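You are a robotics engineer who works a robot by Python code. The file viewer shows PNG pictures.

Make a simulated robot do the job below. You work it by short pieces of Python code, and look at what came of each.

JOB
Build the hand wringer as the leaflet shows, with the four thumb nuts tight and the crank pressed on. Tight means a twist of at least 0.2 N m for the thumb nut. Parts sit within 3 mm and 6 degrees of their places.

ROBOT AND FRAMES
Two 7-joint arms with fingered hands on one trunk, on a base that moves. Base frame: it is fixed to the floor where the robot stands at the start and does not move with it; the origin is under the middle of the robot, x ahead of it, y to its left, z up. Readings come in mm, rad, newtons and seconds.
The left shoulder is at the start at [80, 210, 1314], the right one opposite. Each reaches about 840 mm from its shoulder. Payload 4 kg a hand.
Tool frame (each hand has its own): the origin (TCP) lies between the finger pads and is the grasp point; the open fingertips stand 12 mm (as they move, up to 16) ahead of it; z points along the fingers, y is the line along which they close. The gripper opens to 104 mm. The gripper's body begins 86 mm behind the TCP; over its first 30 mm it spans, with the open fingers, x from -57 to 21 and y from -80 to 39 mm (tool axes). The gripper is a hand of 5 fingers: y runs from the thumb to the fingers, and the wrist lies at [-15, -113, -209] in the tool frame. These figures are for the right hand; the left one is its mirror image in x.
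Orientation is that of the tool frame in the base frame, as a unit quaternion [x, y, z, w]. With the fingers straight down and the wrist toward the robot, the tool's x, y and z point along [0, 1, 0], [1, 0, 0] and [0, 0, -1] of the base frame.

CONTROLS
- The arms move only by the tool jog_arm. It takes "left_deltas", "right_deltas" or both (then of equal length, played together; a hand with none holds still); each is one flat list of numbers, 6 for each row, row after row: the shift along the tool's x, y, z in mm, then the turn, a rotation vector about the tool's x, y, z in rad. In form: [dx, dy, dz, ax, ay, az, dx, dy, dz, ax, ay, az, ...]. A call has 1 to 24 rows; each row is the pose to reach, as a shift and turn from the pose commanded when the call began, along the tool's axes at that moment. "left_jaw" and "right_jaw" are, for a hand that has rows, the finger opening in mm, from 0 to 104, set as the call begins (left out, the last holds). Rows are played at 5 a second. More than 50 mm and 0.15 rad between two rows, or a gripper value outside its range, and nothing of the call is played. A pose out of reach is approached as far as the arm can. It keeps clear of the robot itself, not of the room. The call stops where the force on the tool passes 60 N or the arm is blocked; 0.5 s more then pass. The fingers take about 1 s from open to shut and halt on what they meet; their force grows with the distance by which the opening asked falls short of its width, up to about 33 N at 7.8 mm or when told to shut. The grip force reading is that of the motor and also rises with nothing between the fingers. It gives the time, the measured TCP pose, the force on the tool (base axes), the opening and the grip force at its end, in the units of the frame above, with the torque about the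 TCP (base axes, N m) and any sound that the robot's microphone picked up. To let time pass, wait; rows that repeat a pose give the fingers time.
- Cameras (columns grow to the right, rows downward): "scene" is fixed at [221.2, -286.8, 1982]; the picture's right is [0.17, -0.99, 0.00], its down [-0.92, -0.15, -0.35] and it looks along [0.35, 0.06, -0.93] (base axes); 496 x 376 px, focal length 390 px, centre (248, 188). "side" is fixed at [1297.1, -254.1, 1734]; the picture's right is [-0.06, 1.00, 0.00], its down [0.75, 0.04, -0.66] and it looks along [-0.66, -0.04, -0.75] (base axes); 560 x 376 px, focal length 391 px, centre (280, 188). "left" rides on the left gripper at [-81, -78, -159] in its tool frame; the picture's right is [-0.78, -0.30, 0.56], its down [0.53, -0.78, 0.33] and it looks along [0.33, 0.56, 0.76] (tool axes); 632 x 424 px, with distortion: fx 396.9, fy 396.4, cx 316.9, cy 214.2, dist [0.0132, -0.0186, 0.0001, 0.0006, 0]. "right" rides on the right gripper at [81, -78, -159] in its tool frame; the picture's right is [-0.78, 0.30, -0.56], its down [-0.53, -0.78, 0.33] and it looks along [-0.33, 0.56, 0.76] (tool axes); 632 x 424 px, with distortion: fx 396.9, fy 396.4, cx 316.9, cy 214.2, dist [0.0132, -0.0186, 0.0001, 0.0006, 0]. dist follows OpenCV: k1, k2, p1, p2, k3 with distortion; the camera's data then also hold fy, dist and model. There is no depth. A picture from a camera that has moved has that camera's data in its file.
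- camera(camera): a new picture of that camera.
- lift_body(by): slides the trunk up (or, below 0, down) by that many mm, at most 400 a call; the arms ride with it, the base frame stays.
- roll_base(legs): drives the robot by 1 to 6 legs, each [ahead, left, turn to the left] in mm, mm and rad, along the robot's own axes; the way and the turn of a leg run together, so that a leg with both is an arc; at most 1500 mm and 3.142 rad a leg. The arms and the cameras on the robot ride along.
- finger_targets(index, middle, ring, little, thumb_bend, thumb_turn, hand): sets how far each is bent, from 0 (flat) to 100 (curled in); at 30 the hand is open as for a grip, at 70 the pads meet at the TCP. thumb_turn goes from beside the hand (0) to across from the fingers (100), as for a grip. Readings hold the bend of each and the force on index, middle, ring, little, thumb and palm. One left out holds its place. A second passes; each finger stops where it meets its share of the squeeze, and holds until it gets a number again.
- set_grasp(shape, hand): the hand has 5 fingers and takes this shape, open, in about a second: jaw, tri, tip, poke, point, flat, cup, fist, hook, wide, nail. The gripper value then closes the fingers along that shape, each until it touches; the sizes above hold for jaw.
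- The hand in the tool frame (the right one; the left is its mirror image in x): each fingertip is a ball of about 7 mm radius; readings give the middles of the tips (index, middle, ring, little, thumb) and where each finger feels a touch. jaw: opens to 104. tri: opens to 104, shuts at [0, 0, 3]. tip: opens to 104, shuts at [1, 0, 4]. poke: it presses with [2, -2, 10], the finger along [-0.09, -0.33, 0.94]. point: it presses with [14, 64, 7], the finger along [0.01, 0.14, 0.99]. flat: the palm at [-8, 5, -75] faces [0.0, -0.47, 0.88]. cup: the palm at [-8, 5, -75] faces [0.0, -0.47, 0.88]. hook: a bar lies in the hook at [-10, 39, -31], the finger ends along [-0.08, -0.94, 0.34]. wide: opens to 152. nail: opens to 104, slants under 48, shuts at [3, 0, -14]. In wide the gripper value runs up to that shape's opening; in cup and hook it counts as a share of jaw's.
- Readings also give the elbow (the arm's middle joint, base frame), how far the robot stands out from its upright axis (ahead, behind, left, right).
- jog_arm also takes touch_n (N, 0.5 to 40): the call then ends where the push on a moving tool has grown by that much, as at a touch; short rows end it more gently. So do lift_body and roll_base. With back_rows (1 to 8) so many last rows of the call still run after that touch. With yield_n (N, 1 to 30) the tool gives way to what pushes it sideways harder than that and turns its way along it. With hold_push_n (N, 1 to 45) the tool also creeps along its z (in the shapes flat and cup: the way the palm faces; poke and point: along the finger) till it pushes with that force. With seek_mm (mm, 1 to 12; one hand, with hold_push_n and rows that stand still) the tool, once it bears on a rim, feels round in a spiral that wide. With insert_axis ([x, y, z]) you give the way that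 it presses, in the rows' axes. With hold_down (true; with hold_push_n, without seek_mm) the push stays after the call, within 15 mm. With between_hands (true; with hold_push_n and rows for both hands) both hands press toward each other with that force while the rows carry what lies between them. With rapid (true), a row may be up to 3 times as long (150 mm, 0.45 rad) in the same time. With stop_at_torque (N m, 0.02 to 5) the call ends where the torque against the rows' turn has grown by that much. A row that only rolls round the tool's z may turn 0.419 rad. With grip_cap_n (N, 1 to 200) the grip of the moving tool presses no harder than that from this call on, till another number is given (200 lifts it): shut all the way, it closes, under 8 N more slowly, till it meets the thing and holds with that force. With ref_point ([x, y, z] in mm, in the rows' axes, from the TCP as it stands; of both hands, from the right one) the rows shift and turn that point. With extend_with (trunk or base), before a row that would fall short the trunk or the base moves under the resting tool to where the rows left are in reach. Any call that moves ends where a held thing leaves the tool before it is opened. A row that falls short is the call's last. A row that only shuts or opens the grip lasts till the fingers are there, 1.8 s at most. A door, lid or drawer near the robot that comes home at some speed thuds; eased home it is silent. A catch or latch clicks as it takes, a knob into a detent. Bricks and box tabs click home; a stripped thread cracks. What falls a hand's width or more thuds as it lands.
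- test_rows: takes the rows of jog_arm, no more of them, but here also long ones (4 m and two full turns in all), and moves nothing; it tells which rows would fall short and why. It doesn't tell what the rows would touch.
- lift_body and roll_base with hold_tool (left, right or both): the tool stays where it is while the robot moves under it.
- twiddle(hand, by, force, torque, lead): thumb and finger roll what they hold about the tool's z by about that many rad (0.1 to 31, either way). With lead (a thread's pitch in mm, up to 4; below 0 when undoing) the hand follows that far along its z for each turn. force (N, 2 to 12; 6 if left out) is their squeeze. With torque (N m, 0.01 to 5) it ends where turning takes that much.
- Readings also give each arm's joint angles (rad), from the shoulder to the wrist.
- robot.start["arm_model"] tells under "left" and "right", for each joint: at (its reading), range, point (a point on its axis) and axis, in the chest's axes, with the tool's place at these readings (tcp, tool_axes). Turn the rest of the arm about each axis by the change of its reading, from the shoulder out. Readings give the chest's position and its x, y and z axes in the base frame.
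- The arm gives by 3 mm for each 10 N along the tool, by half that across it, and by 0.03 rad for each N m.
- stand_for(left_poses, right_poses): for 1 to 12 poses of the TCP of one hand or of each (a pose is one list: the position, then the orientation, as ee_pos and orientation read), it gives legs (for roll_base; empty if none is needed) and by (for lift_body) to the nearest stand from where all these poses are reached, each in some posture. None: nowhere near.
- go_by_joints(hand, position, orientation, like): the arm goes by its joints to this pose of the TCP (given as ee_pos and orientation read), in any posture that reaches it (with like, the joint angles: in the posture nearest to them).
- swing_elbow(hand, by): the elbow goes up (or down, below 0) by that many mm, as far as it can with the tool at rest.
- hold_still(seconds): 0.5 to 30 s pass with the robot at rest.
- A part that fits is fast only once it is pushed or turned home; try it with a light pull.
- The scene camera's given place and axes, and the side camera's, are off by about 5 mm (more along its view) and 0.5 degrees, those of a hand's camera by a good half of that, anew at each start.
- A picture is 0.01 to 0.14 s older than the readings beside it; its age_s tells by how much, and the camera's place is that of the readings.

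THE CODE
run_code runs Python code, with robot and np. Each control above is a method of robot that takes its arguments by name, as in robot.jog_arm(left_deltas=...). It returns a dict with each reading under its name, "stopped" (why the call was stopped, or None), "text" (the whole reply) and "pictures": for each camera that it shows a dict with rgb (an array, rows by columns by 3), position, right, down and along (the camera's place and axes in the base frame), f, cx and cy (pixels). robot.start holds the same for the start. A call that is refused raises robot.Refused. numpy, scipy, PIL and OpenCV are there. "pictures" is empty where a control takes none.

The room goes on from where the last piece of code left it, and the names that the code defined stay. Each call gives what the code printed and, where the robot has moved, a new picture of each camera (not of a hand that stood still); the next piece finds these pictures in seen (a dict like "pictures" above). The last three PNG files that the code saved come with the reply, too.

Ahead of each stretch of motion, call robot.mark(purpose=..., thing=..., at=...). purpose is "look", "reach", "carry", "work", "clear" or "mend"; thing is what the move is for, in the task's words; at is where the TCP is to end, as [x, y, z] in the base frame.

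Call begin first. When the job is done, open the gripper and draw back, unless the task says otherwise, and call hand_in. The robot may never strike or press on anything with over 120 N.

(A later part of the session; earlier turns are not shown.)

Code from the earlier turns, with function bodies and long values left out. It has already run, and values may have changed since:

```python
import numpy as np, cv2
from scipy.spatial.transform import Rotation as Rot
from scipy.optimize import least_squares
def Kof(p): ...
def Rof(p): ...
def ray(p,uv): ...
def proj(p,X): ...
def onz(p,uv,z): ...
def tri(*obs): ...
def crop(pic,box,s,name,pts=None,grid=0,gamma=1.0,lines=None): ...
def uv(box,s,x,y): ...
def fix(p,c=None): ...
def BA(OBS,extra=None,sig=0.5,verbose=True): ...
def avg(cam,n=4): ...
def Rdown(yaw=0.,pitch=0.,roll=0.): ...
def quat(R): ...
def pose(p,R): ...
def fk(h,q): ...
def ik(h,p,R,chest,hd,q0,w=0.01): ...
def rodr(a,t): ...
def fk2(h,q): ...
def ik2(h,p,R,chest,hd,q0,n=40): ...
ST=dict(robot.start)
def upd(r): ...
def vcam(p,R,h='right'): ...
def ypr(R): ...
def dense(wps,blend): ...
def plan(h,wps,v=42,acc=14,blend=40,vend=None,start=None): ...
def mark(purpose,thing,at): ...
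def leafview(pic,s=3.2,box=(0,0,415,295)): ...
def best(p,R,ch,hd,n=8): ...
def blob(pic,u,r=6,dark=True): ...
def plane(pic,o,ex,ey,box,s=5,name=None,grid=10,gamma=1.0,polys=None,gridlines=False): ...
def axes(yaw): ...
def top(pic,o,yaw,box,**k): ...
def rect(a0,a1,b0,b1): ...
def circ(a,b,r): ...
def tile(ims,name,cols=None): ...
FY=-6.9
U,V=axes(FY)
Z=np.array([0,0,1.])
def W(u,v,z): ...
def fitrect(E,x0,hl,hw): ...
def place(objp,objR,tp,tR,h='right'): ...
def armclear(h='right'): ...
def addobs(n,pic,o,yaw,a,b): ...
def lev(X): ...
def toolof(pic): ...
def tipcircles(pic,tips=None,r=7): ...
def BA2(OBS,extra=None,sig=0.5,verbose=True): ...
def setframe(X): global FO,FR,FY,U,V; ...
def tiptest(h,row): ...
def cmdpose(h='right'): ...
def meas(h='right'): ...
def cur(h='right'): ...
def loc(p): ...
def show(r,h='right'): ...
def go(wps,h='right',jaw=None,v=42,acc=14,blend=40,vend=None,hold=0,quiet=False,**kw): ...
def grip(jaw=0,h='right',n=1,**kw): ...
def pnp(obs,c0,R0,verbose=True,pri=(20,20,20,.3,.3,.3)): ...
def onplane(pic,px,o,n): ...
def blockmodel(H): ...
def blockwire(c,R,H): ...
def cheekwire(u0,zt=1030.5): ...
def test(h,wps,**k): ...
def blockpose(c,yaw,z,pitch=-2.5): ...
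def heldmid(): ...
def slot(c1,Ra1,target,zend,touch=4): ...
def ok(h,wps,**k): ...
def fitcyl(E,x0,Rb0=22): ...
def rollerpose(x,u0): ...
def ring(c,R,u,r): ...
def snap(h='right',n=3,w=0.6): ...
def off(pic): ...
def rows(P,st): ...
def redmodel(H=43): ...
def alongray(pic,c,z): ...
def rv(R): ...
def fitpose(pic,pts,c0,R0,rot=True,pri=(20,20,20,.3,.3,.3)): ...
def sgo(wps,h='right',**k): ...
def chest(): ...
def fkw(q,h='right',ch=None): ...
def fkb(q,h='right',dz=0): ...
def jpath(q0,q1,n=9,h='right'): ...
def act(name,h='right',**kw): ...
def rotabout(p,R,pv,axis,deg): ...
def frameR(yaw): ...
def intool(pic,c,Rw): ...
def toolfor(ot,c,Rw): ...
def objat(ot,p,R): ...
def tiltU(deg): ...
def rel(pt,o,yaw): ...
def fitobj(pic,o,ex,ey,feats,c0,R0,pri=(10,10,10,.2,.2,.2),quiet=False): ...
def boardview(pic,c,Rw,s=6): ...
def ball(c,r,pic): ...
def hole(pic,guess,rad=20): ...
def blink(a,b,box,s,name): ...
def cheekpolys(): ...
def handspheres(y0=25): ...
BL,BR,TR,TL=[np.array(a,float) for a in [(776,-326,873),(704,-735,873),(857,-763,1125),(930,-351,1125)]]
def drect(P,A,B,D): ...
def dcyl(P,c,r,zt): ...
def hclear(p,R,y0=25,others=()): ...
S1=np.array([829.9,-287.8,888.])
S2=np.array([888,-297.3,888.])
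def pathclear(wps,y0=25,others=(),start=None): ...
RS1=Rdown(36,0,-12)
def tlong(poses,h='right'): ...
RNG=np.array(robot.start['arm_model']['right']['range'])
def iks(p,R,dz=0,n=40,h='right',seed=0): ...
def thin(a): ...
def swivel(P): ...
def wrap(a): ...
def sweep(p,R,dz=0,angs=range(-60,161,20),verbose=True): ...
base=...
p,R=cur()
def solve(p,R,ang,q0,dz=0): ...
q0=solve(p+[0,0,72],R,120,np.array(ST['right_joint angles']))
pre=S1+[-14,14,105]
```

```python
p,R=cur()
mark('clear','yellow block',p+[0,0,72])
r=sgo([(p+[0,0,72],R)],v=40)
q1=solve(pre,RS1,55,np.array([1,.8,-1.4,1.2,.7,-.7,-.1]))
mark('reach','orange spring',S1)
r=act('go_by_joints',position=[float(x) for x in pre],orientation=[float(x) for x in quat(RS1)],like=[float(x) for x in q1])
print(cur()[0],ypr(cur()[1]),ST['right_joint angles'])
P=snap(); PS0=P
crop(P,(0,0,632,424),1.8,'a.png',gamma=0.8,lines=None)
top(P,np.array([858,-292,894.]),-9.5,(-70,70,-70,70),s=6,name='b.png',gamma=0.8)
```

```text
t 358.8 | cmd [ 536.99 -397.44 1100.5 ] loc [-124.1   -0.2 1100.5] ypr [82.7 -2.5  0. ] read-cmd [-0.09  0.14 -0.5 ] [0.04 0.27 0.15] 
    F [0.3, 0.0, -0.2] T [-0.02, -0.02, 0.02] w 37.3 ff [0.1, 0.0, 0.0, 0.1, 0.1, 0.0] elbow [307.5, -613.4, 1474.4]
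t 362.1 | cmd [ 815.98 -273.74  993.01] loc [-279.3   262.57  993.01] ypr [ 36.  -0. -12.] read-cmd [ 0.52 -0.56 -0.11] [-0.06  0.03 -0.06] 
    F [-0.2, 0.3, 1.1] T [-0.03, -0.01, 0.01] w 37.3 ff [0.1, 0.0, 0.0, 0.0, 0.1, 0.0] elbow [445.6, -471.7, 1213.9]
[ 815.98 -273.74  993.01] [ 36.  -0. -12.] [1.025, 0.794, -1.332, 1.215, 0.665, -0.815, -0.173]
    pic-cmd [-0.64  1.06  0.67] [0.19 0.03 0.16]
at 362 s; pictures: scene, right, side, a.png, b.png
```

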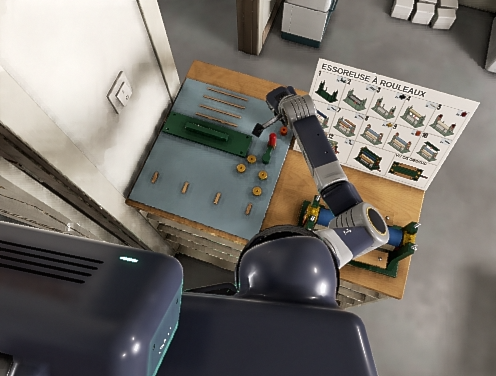

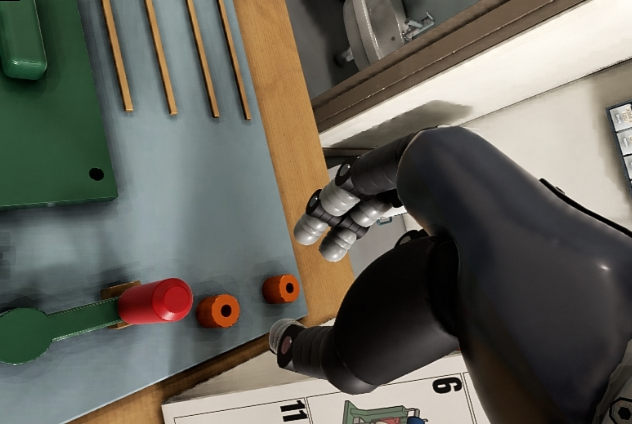

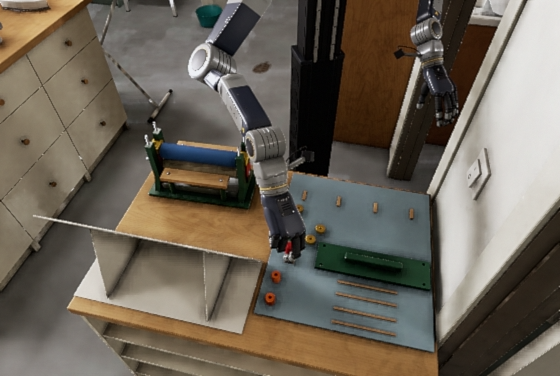

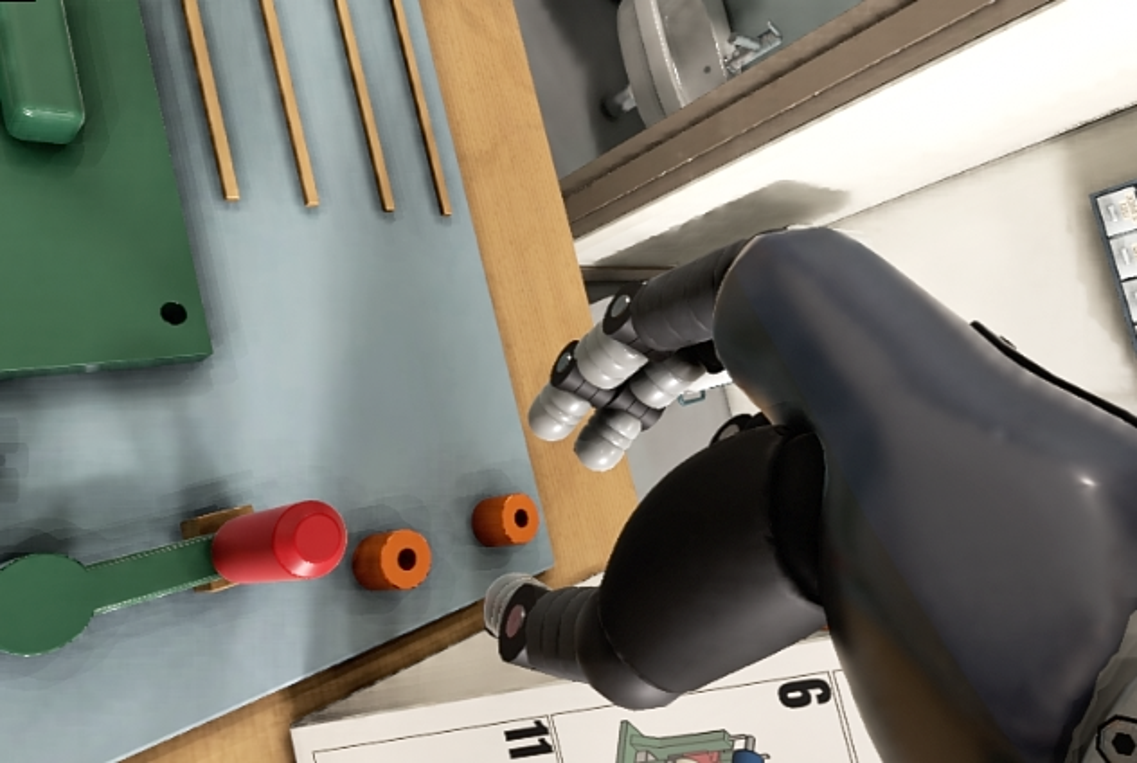

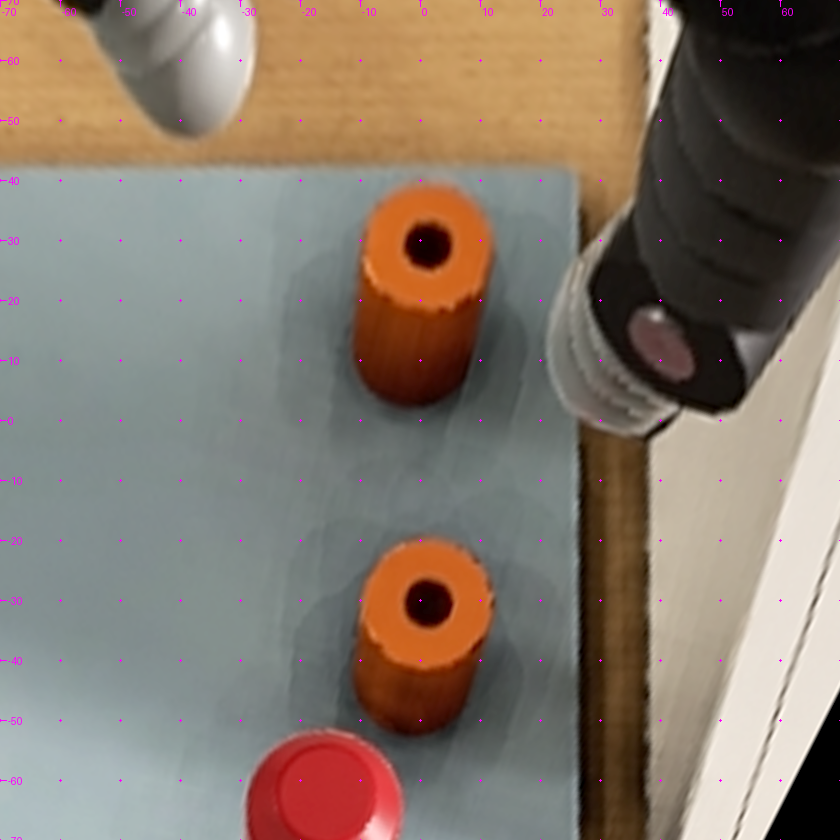

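```python
ex,ey=axes(-9.5)[:2]
s1=np.array([858,-292,894.])+1.3*ex-30.4*ey; s2=np.array([858,-292,894.])+1.3*ex+29.2*ey
print(s1,s2)
print(proj(fix(PS0),np.array([BL,BL+(TL-BL)*0.3,BL+(TL-BL)*0.6])))
p,R=cur(); off=toolof(PS0)[0]-p; off[2]=0
g=np.array([s1[0],s1[1],884.4])-RS1@np.array([-0.3,1,3.7])-off
print(g,pathclear([(g+[-3,4,42],RS1),(g,RS1)],others=[s2]))
back=[(g+[-3,4,42],RS1),(g,RS1),(g+[-10,12,100],RS1)]
print('L-97',tlong(back+[((700,-330,1060),Rdown(-30,0,-12)),(W(-125,60,1098),Rdown(FY-90,0,-12)),(W(-125,0,1098),Rdown(FY-90,0,-12)),(W(-125,0,1026),Rdown(FY-90,0,-12))]))
print('R-97',tlong(back+[((700,-330,1060),Rdown(-10,0,-12)),((600,-520,1098),Rdown(-60,0,-12)),(W(125,0,1098),Rdown(FY-90,0,-12)),(W(125,0,1026),Rdown(FY-90,0,-12))]))
print('L83',tlong(back+[((700,-330,1060),Rdown(60,0,-12)),(W(-125,60,1098),Rdown(FY+90,0,-12)),(W(-125,0,1098),Rdown(FY+90,0,-12)),(W(-125,0,1026),Rdown(FY+90,0,-12))]))
```

```text
[ 827.8  -288.26  894.  ] [ 886.58 -298.1   894.  ]
[[163.73 407.11]
 [299.71 382.21]
 [456.75 353.64]]
[ 826.76 -288.63  887.96] [array([23., 24., 39.]), array([13., 17., 20.])]
L-97 every row is in reach
right fingertips at the last pose, as now bent (base frame): [[542.0, -423.0, 1020.0], [526.0, -421.0, 1024.0], [525.0, -388.0, 1086.0], [515.0, -386.0, 1094.0], [540.0, -370.0, 1023.0]]
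R-97 every row is in reach
right fingertips at the last pose, as now bent (base frame): [[513.0, -672.0, 1020.0], [497.0, -670.0, 1024.0], [496.0, -636.0, 1086.0], [486.0, -634.0, 1094.0], [511.0, -618.0, 1023.0]]
L83 every row is in reach
right fingertips at the last pose, as now bent (base frame): [[532.0, -370.0, 1020.0], [549.0, -372.0, 1024.0], [549.0, -405.0, 1086.0], [559.0, -407.0, 1094.0], [535.0, -424.0, 1023.0]]
at 362 s; pictures: scene, side
```

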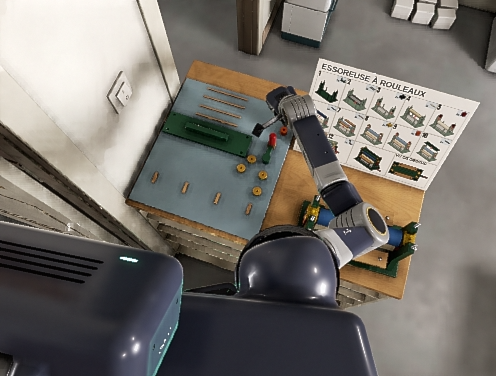

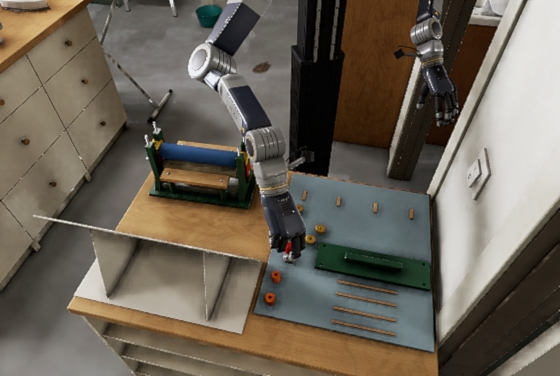

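```python
mark('reach','orange spring',g)
r=sgo([(g+[-2,3,40],RS1,15),(g+[0,0,18],RS1,8),(g,RS1)],v=20,acc=8,touch_n=5)
if not r['stopped']:
    r=grip(6,grip_cap_n=9)
P=snap(); PG=P
top(P,s1,-9.5,(-35,35,-35,35),s=10,name='a.png',gamma=0.8,polys=[circ(0,0,11),circ(0,0,3.9)])
crop(P,(180,160,440,400),4,'b.png',gamma=0.8)
```

```text
t 366.8 | cmd [ 826.76 -288.63  887.96] loc [-265.76  275.    887.96] ypr [ 36.   0. -12.] read-cmd [ 0.64  0.43 -0.86] [-0.04  0.04 -0.06] 
    F [1.1, 0.0, -0.2] T [-0.02, 0.02, -0.01] w 37.3 ff [0.0, 0.0, 0.0, 0.1, 0.0, 0.0] elbow [452.3, -439.7, 1201.5]
t 367.9 | cmd [ 826.76 -288.63  887.96] loc [-265.76  275.    887.96] ypr [ 36.   0. -12.] read-cmd [ 0.54  0.33 -0.96] [-0.04  0.04 -0.06] 
    F [-1.0, -1.4, -0.1] T [0.01, -0.01, 0.0] w 17.3 ff [2.3, 2.9, 0.1, 0.0, 4.9, 0.1] elbow [452.3, -439.7, 1201.5]
    tips [[8.0, 13.9, 3.6], [-8.2, 16.2, 3.2], [-24.6, -7.4, -59.0], [-36.4, -8.0, -64.8], [-0.6, -14.8, 2.1]] [65.0, 64.0, 98.0, 99.0, 63.0, 100.0]
    pic-cmd [-1.03  1.49  0.31] [0.11 0.08 0.14]
at 368 s; pictures: scene, right, side, a.png, b.png
```

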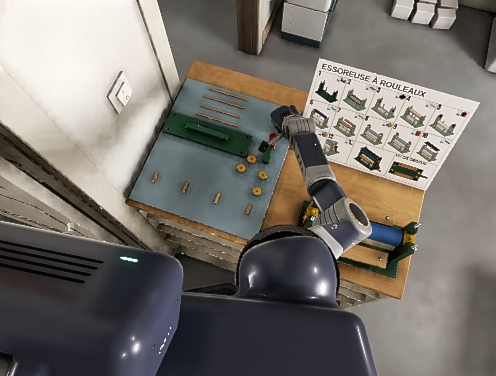

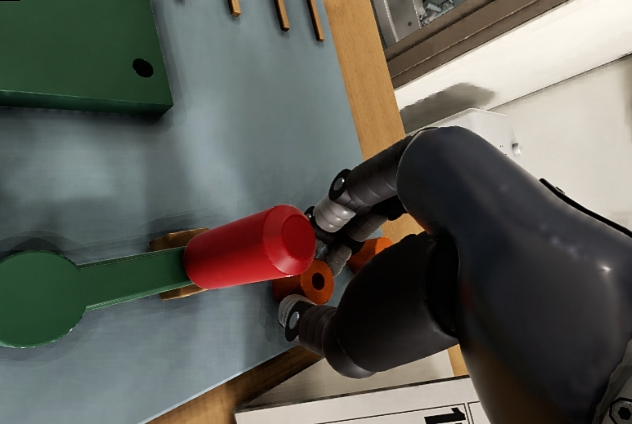

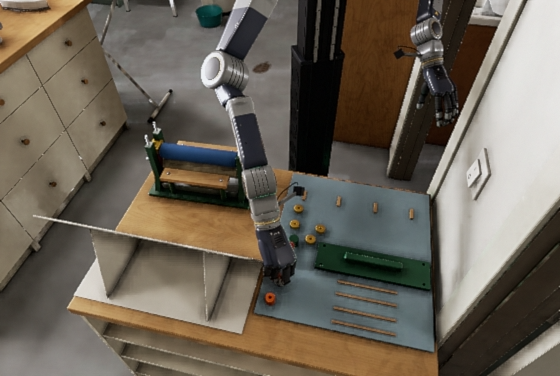

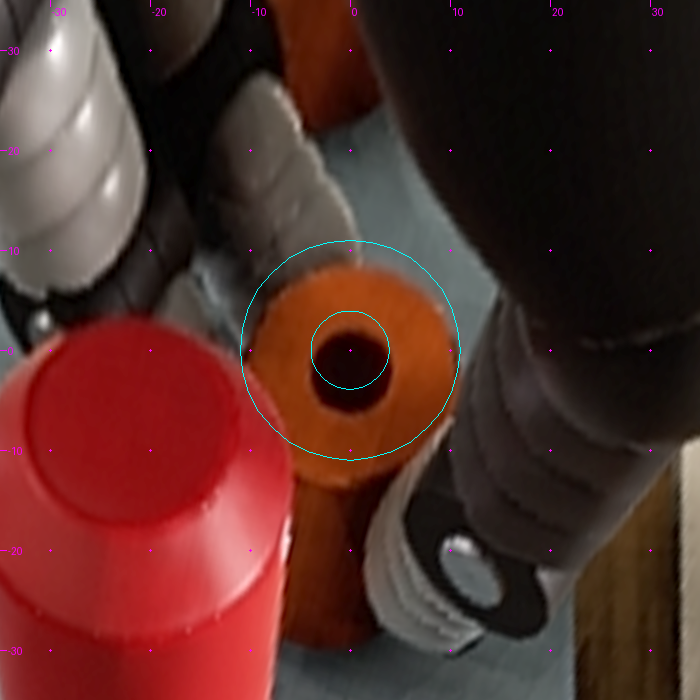

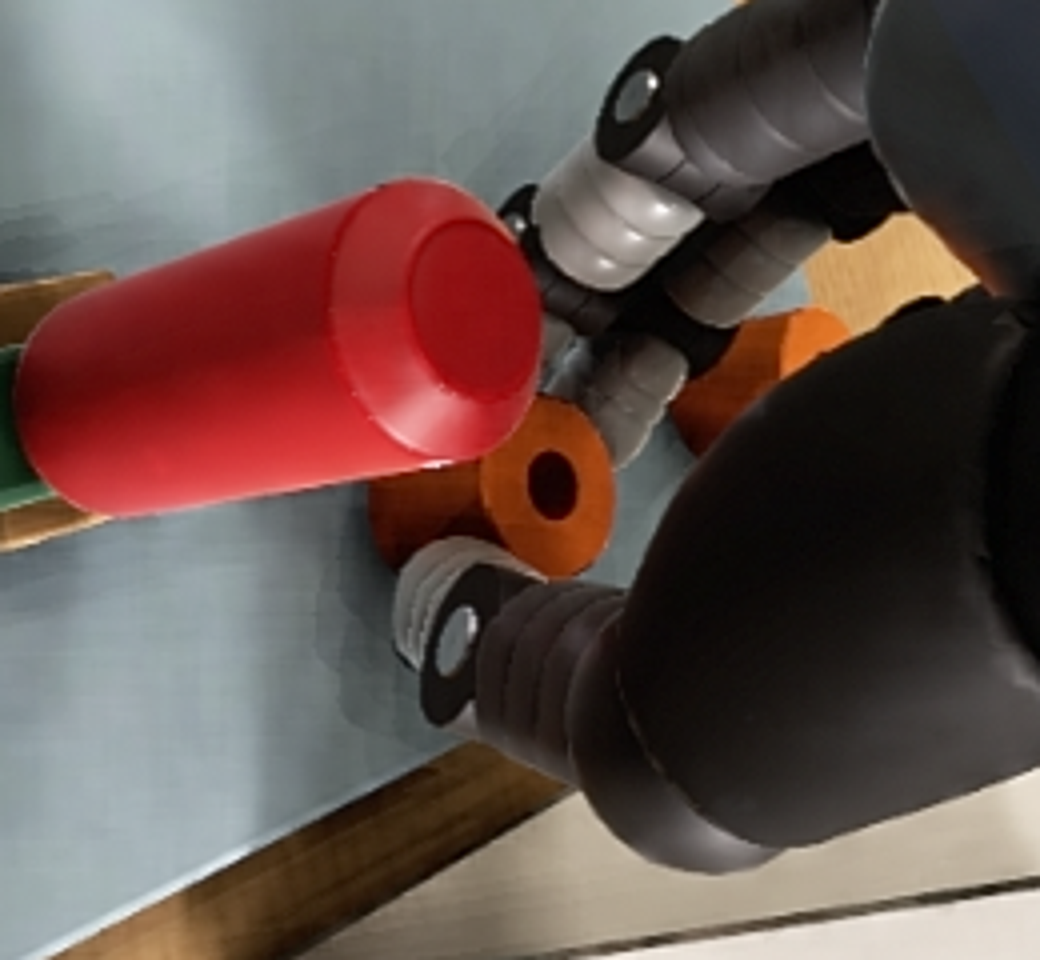

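```python
p,R=cur()
OT=intool(PG,s1-2.2*ey-24.5*Z,np.eye(3)); print(OT[0])
RL=Rdown(FY-90,0,-12)
tg=W(-124.2,0,1037)-RL@OT[0]
wps=[(p+[0,0,20],R,10),(p+[-8,10,100],R),(np.array([700,-320,1065.]),Rdown(-35,0,-12)),(np.array([tg[0]+45,tg[1]+8,1100]),RL,30),(np.array([tg[0],tg[1],1100]),RL,22),(tg,RL)]
print(pathclear(wps,others=[s2])); print(ok('right',wps,v=30,acc=9))
```

```text
[ 4.01 -0.51 18.21]
[array([13., 17., 20.]), array([16., 22., 22.]), array([44., 44., 92.]), array([132., 130., 218.]), array([226., 251., 354.]), array([239., 254., 345.])]
(31, 'every row is in reach')
at 368 s; pictures: scene, side
```

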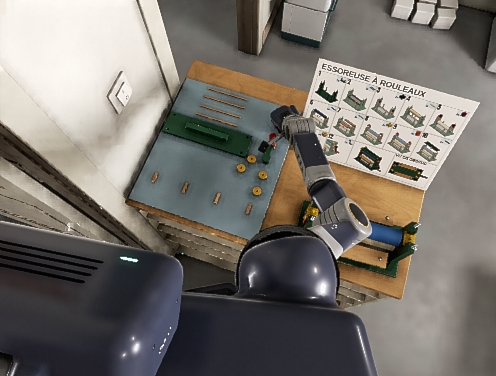

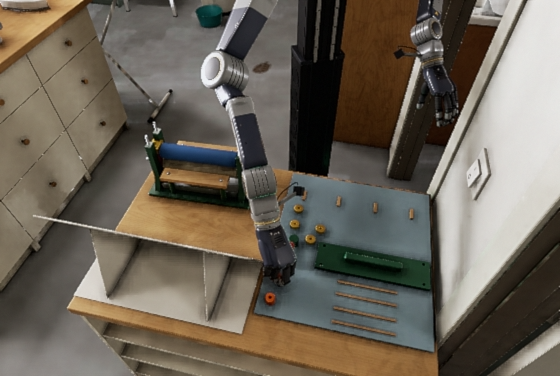

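```python
mark('carry','orange spring',W(-125,0,1027))
r=sgo(wps,v=30,acc=9)
P=snap(); P1=P
blink(PG,P,(240,220,380,350),6,'c.png')
c,Rw=objat(OT,*toolof(P)); print(loc(c),ypr(toolof(P)[1]),Rw[:,2])
top(P,W(-125,0,1017.5),FY,(-35,35,-35,35),s=10,name='b.png',gamma=0.7,polys=[circ(0,0,3.1)])
top(P,c+24.5*Z,FY,(-35,35,-35,35),s=10,name='a.png',gamma=0.7,polys=[circ(0,0,11),circ(0,0,3.9)])
print(ST['right_joint angles'])
```

```text
t 375.9 | cmd [ 537.   -397.85 1055.64] loc [-123.69   -0.14 1055.64] ypr [-96.7   0.  -12. ] read-cmd [-0.    0.35  0.06] [ 0.21  0.06 -0.17] 
    F [0.2, 0.5, -0.9] T [0.04, 0.03, -0.03] w 15.1 ff [2.7, 3.3, 0.0, 0.0, 5.5, 0.1] elbow [313.8, -208.6, 1148.3]
    pic-cmd [-0.81 -0.73  1.99] [-0.05 -0.07 -0.2 ]
[-123.7    -0.42 1038.19] [-96.8  -0.  -12. ] [0. 0. 1.]
[-0.878, 0.403, 1.374, 1.85, -1.133, -1.902, 1.107]
at 376 s; pictures: scene, right, side, c.png, b.png, a.png
```

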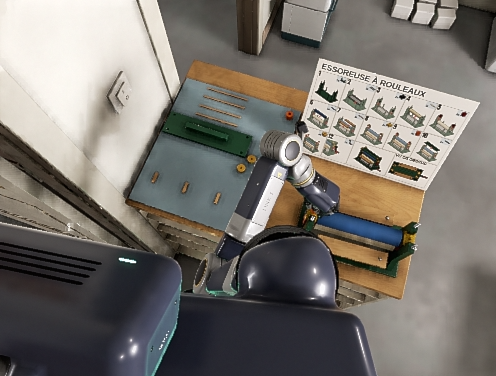

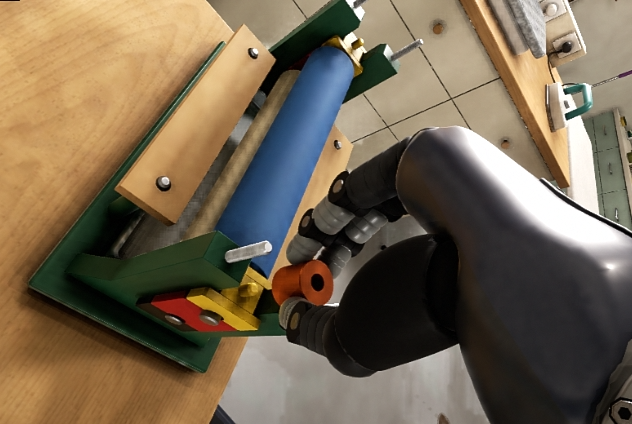

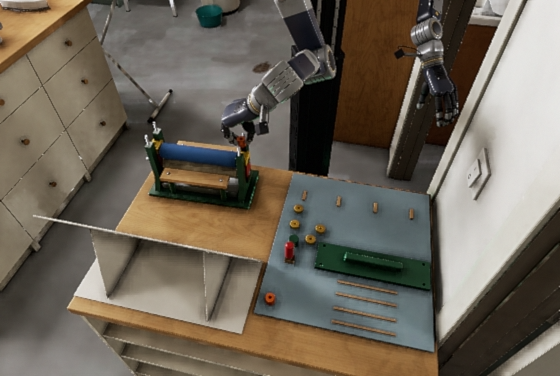

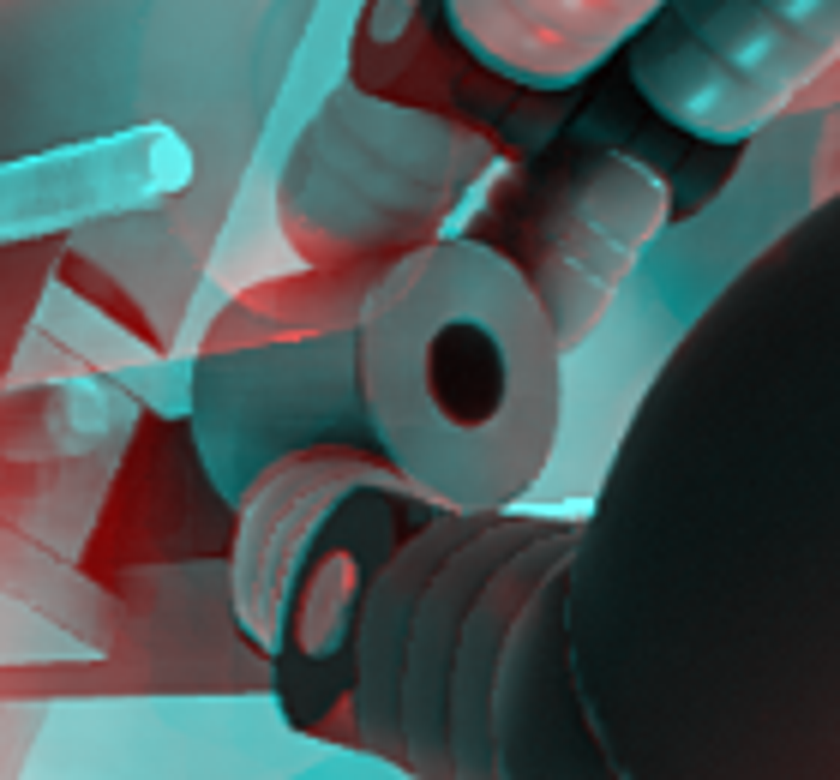

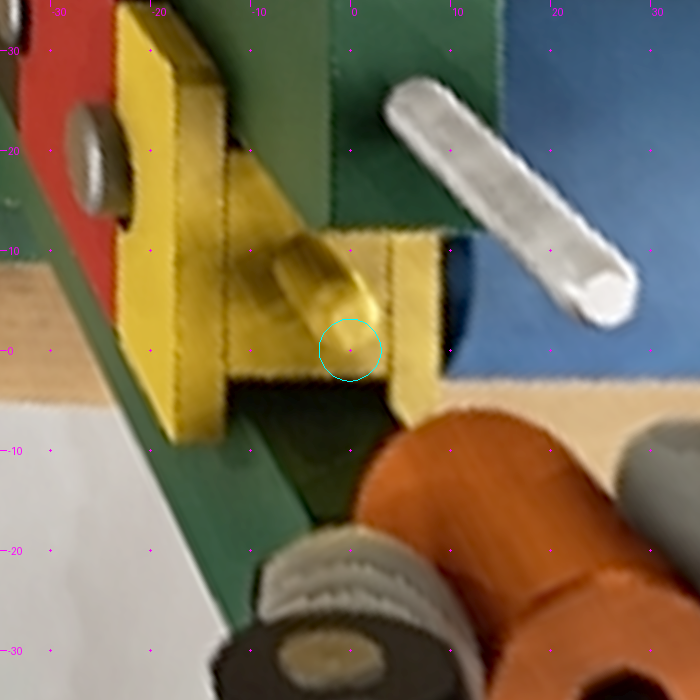

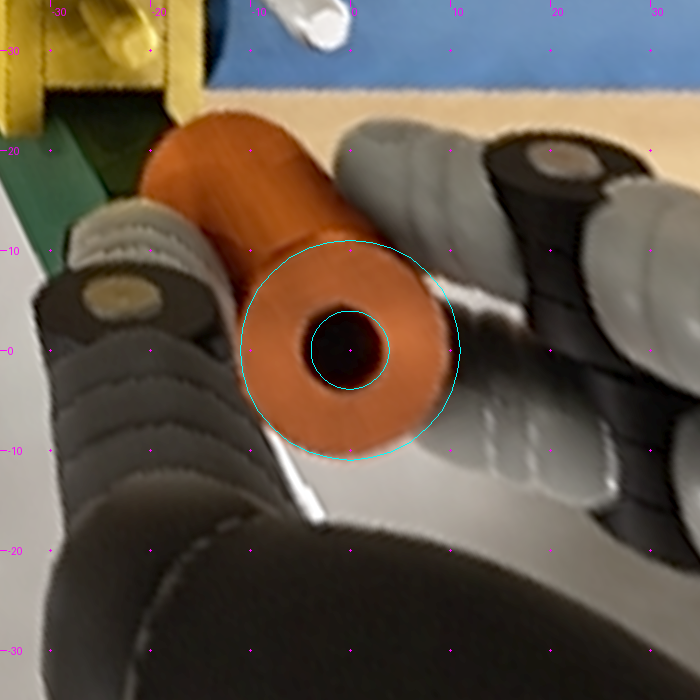

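```python
a=top(P1,W(-125,0,1007.5),FY,(-22,22,-22,22),s=14,gamma=0.7,grid=5,polys=[circ(0,0,3.1),rect(-13.8,13.8,-19.5,19.5),rect(-8.6,8.6,-12.5,12.5)])
b=top(P1,c,FY,(-22,22,-22,22),s=14,gamma=0.7,grid=5,polys=[circ(0,0,11)])
tile([a,b],'a.png')
print(loc(fix(P1)['position']))
```

```text
[-203.4   108.64 1193.93]
at 376 s; pictures: a.png
```

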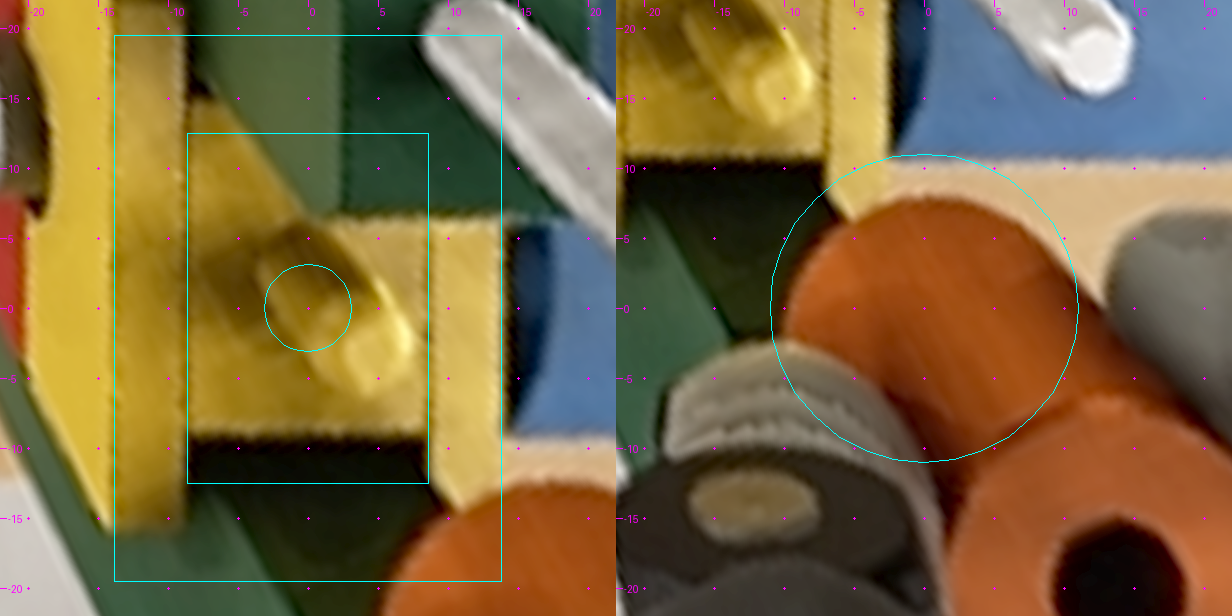

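```python
def ray(pic,pt):
    cam=fix(pic)['position']; d=pt-cam; return cam,d/np.linalg.norm(d)
def atz(pic,pt,z):
    cam,d=ray(pic,pt); return cam+d*(z-cam[2])/d[2]
for z in (894,892,890.7,889):
    print(z,atz(PS0,s1,z),atz(PG,s1-2.2*ey,z))
polys=cheekpolys()+[circ(0,28,3),circ(0,-28,3)]
a=top(P1,W(-125,0,1030.5),FY,(-25,35,-5,55),s=11,gamma=0.6,grid=5,polys=polys)
b=top(P1,W(-125,0,1060.5),FY,(-30,30,-5,55),s=11,gamma=0.6,grid=5,polys=polys)
tile([a,b],'a.png')
plane(P1,W(-125-7.8,0,950),-V,Z,(-90,90,-100,100),s=5,name='b.png',gamma=0.6,polys=[rect(-40,40,-73,80.5)])
```

```text
894 [ 827.8  -288.26  894.  ] [ 825.63 -287.9   894.  ]
892 [ 829.   -288.74  892.  ] [ 827.59 -288.53  892.  ]
890.7 [ 829.77 -289.04  890.7 ] [ 828.86 -288.93  890.7 ]
889 [ 830.79 -289.44  889.  ] [ 830.53 -289.46  889.  ]
at 376 s; pictures: a.png, b.png
```

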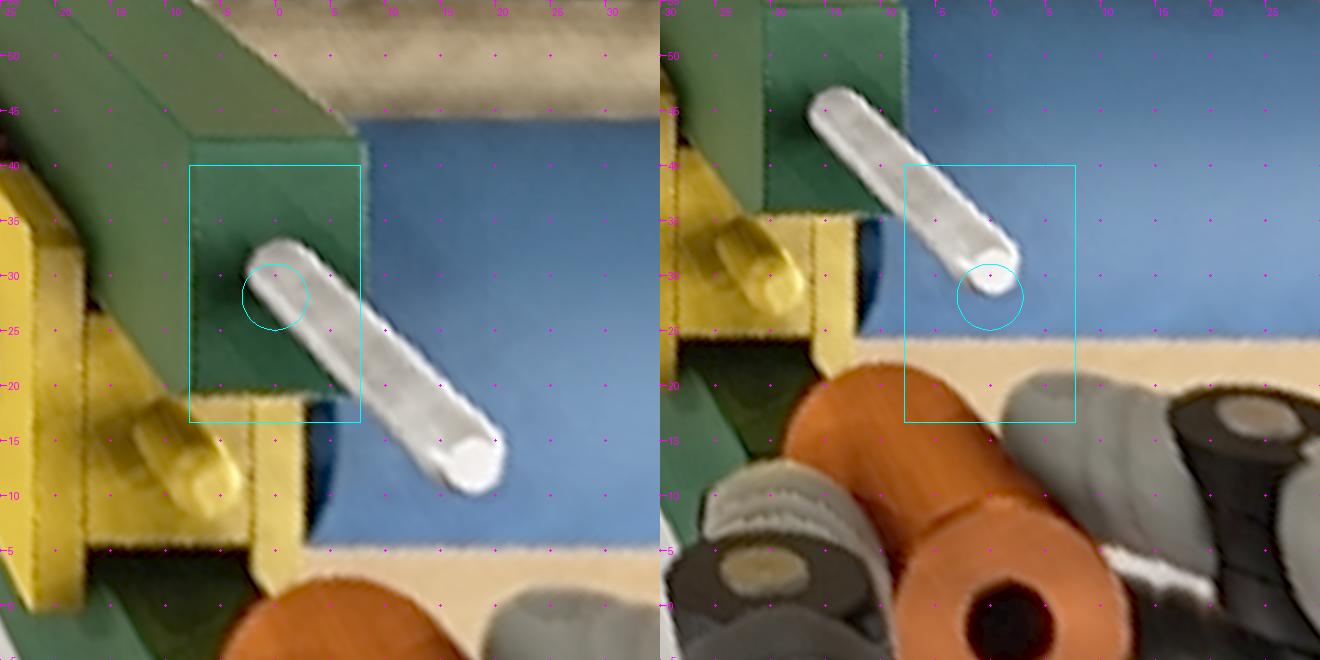

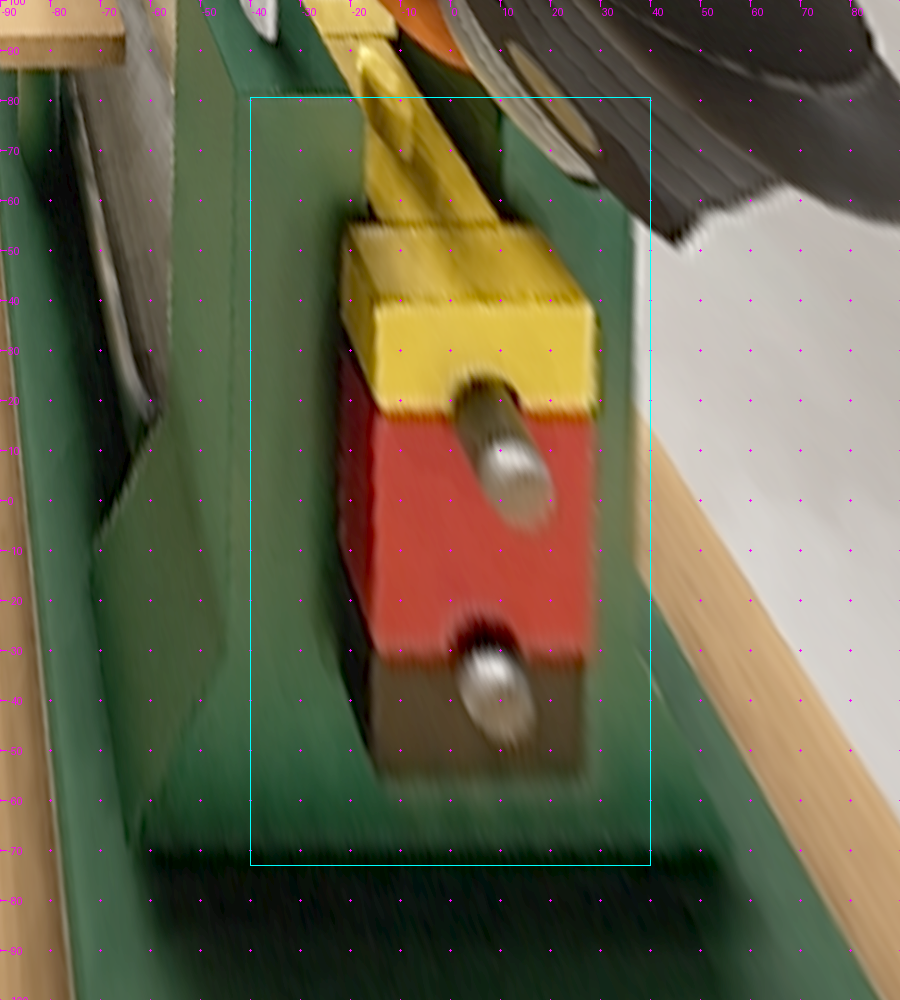

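```python
p,R=cur()
cb=W(-122.6,-3.7,1037.7)
OT=intool(P1,cb,np.eye(3))
p1=p-2.3*U+6.4*V-7*Z
r=sgo([(p1,R)],v=8,acc=5,touch_n=3)
P=snap(); P2=P
c,Rw=objat(OT,*toolof(P)); print(loc(c))
a=top(P,W(-125,0,1007.5),FY,(-22,22,-22,22),s=14,gamma=0.7,grid=5,polys=[circ(0,0,3.1),rect(-13.8,13.8,-19.5,19.5),rect(-8.6,8.6,-12.5,12.5)])
b=top(P,c,FY,(-22,22,-22,22),s=14,gamma=0.7,grid=5,polys=[circ(0,0,11)])
tile([a,b],'a.png')
```

```text
t 376.8 | cmd [ 543.63 -396.31 1048.64] loc [-125.99    6.26 1048.64] ypr [-96.7   0.  -12. ] read-cmd [ 0.07 -0.09  0.56] [ 0.21  0.06 -0.17] 
    F [0.3, 0.3, 0.0] T [0.04, -0.03, -0.01] w 15.1 ff [2.8, 3.3, 0.0, 0.0, 5.6, 0.1] elbow [317.4, -192.1, 1158.2]
    pic-cmd [-0.53 -0.03  0.72] [-0.04 -0.1  -0.17]
[-125.34    2.82 1029.94]
at 377 s; pictures: scene, right, side, a.png
```

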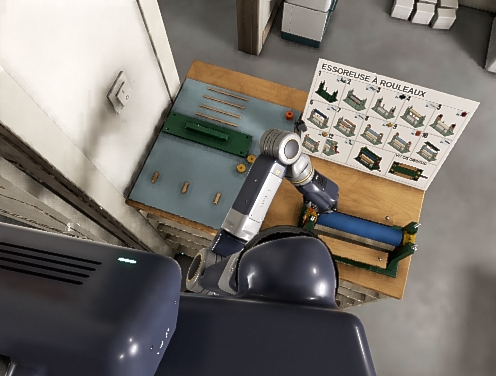

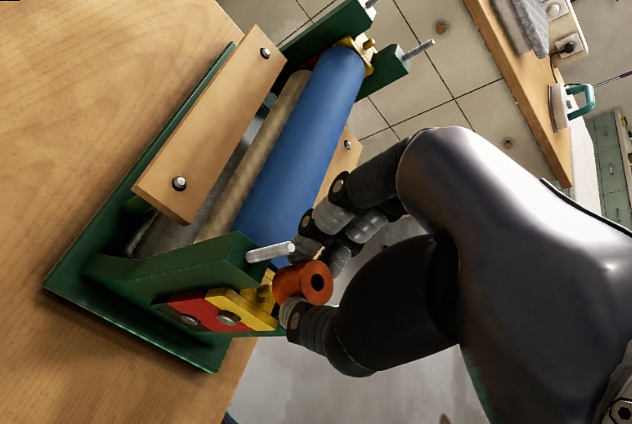

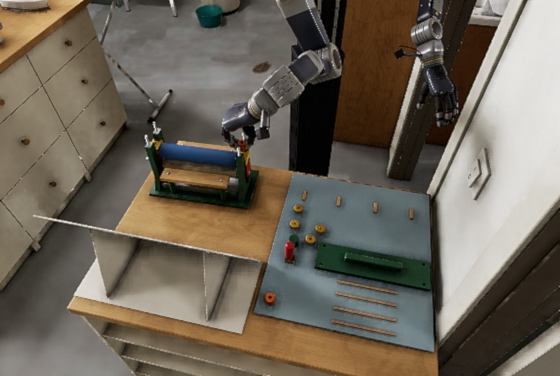

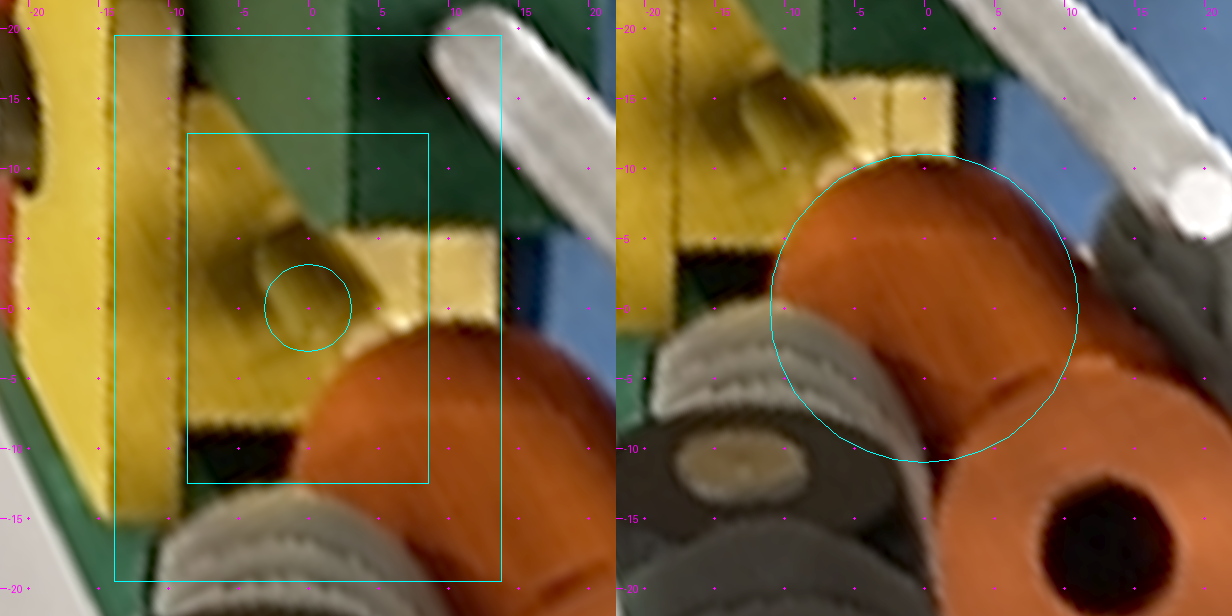

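```python
p,R=cur()
p1=p+0.6*V-3*Z; p2=p1-18.5*Z
r=sgo([(p1,R,1),(p2,R)],v=4.5,acc=4,touch_n=3)
P=snap(); P3=P
c,Rw=objat(OT,*toolof(P)); print(loc(c))
blink(P2,P,(240,220,380,350),6,'c.png')
crop(P,(180,200,400,380),4.5,'b.png',gamma=0.7)
```

```text
t 378.6 | cmd [ 544.2  -396.5  1031.95] loc [-125.87    6.85 1031.95] ypr [-96.7   0.  -12. ] read-cmd [ 0.   -0.5  -0.45] [ 0.21  0.09 -0.16] 
    F [-0.9, -2.6, -0.9] T [0.01, 0.04, -0.02] w 15.9 ff [4.3, 5.1, 0.1, 0.1, 6.4, 0.1] elbow [319.3, -171.2, 1166.9]
   > stopped in row 6 (right hand): the force on the tool changed by as much as was asked; the commanded pose now lies on the row's line, as far along as the tool got
    pic-cmd [-0.72 -1.35  0.53] [-0.05 -0.03 -0.17]
[-124.41    3.39 1013.13]
at 379 s; pictures: scene, right, side, c.png, b.png
```

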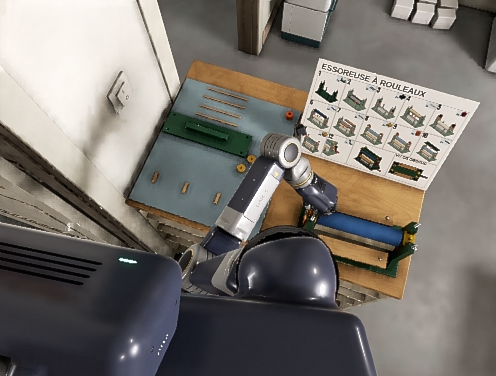

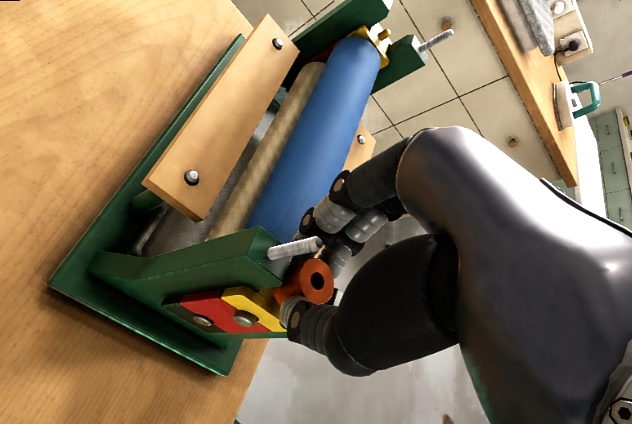

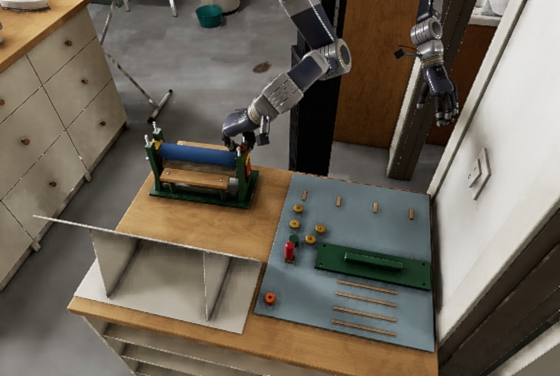

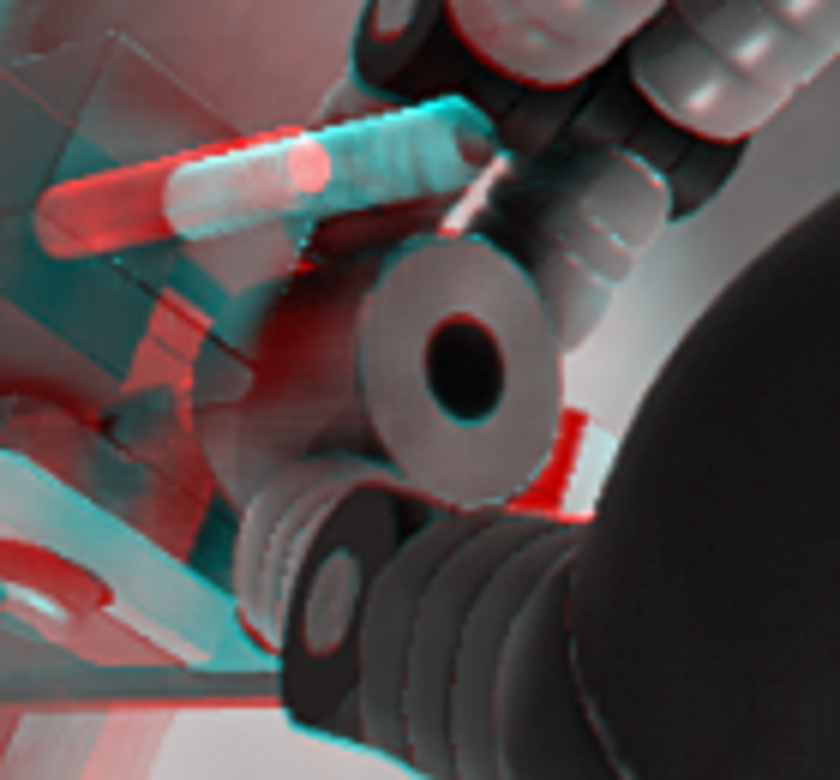

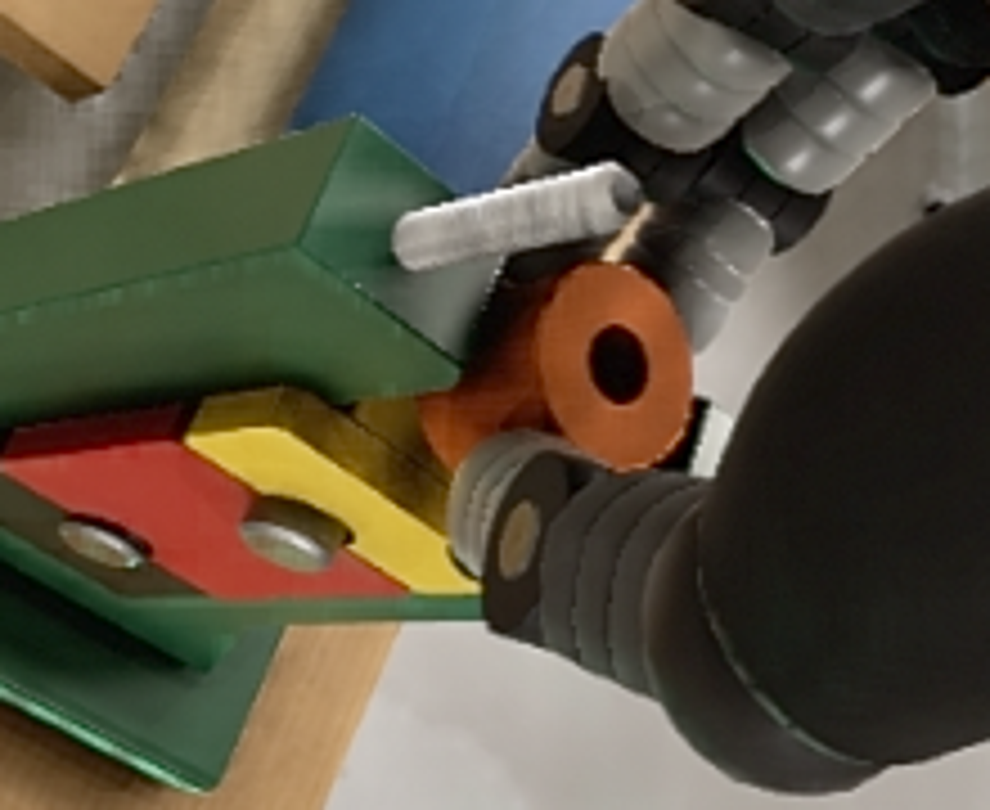

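```python
p,R=cur()
mark('clear','orange spring',p+65*Z)
r=grip(34)
P=snap(); P4=P
crop(P,(180,200,400,380),4.5,'b.png',gamma=0.7)
top(P,W(-125,3.2,1028.5),FY,(-25,25,-25,25),s=14,gamma=0.7,grid=5,polys=[circ(0,0,11),circ(0,0,4)],name='a.png')
```

```text
t 380.1 | cmd [ 544.2  -396.5  1031.95] loc [-125.87    6.85 1031.95] ypr [-96.7   0.  -12. ] read-cmd [-0.2   0.5   0.15] [ 0.21  0.09 -0.16] 
    F [0.3, -0.4, 0.1] T [0.01, 0.03, 0.04] w 33.7 ff [0.0, 0.0, 0.0, 0.0, 0.0, 0.0] elbow [319.3, -171.2, 1166.9]
    tips [[7.8, 23.7, 3.6], [-9.0, 23.4, 3.8], [-25.4, -6.4, -57.2], [-37.5, -8.3, -62.8], [0.2, -24.0, 3.4]] [57.0, 57.0, 96.0, 97.0, 57.0, 100.0]
    pic-cmd [-0.96 -1.27  0.45] [-0.02  0.1  -0.02]
at 380 s; pictures: scene, right, side, b.png, a.png
```

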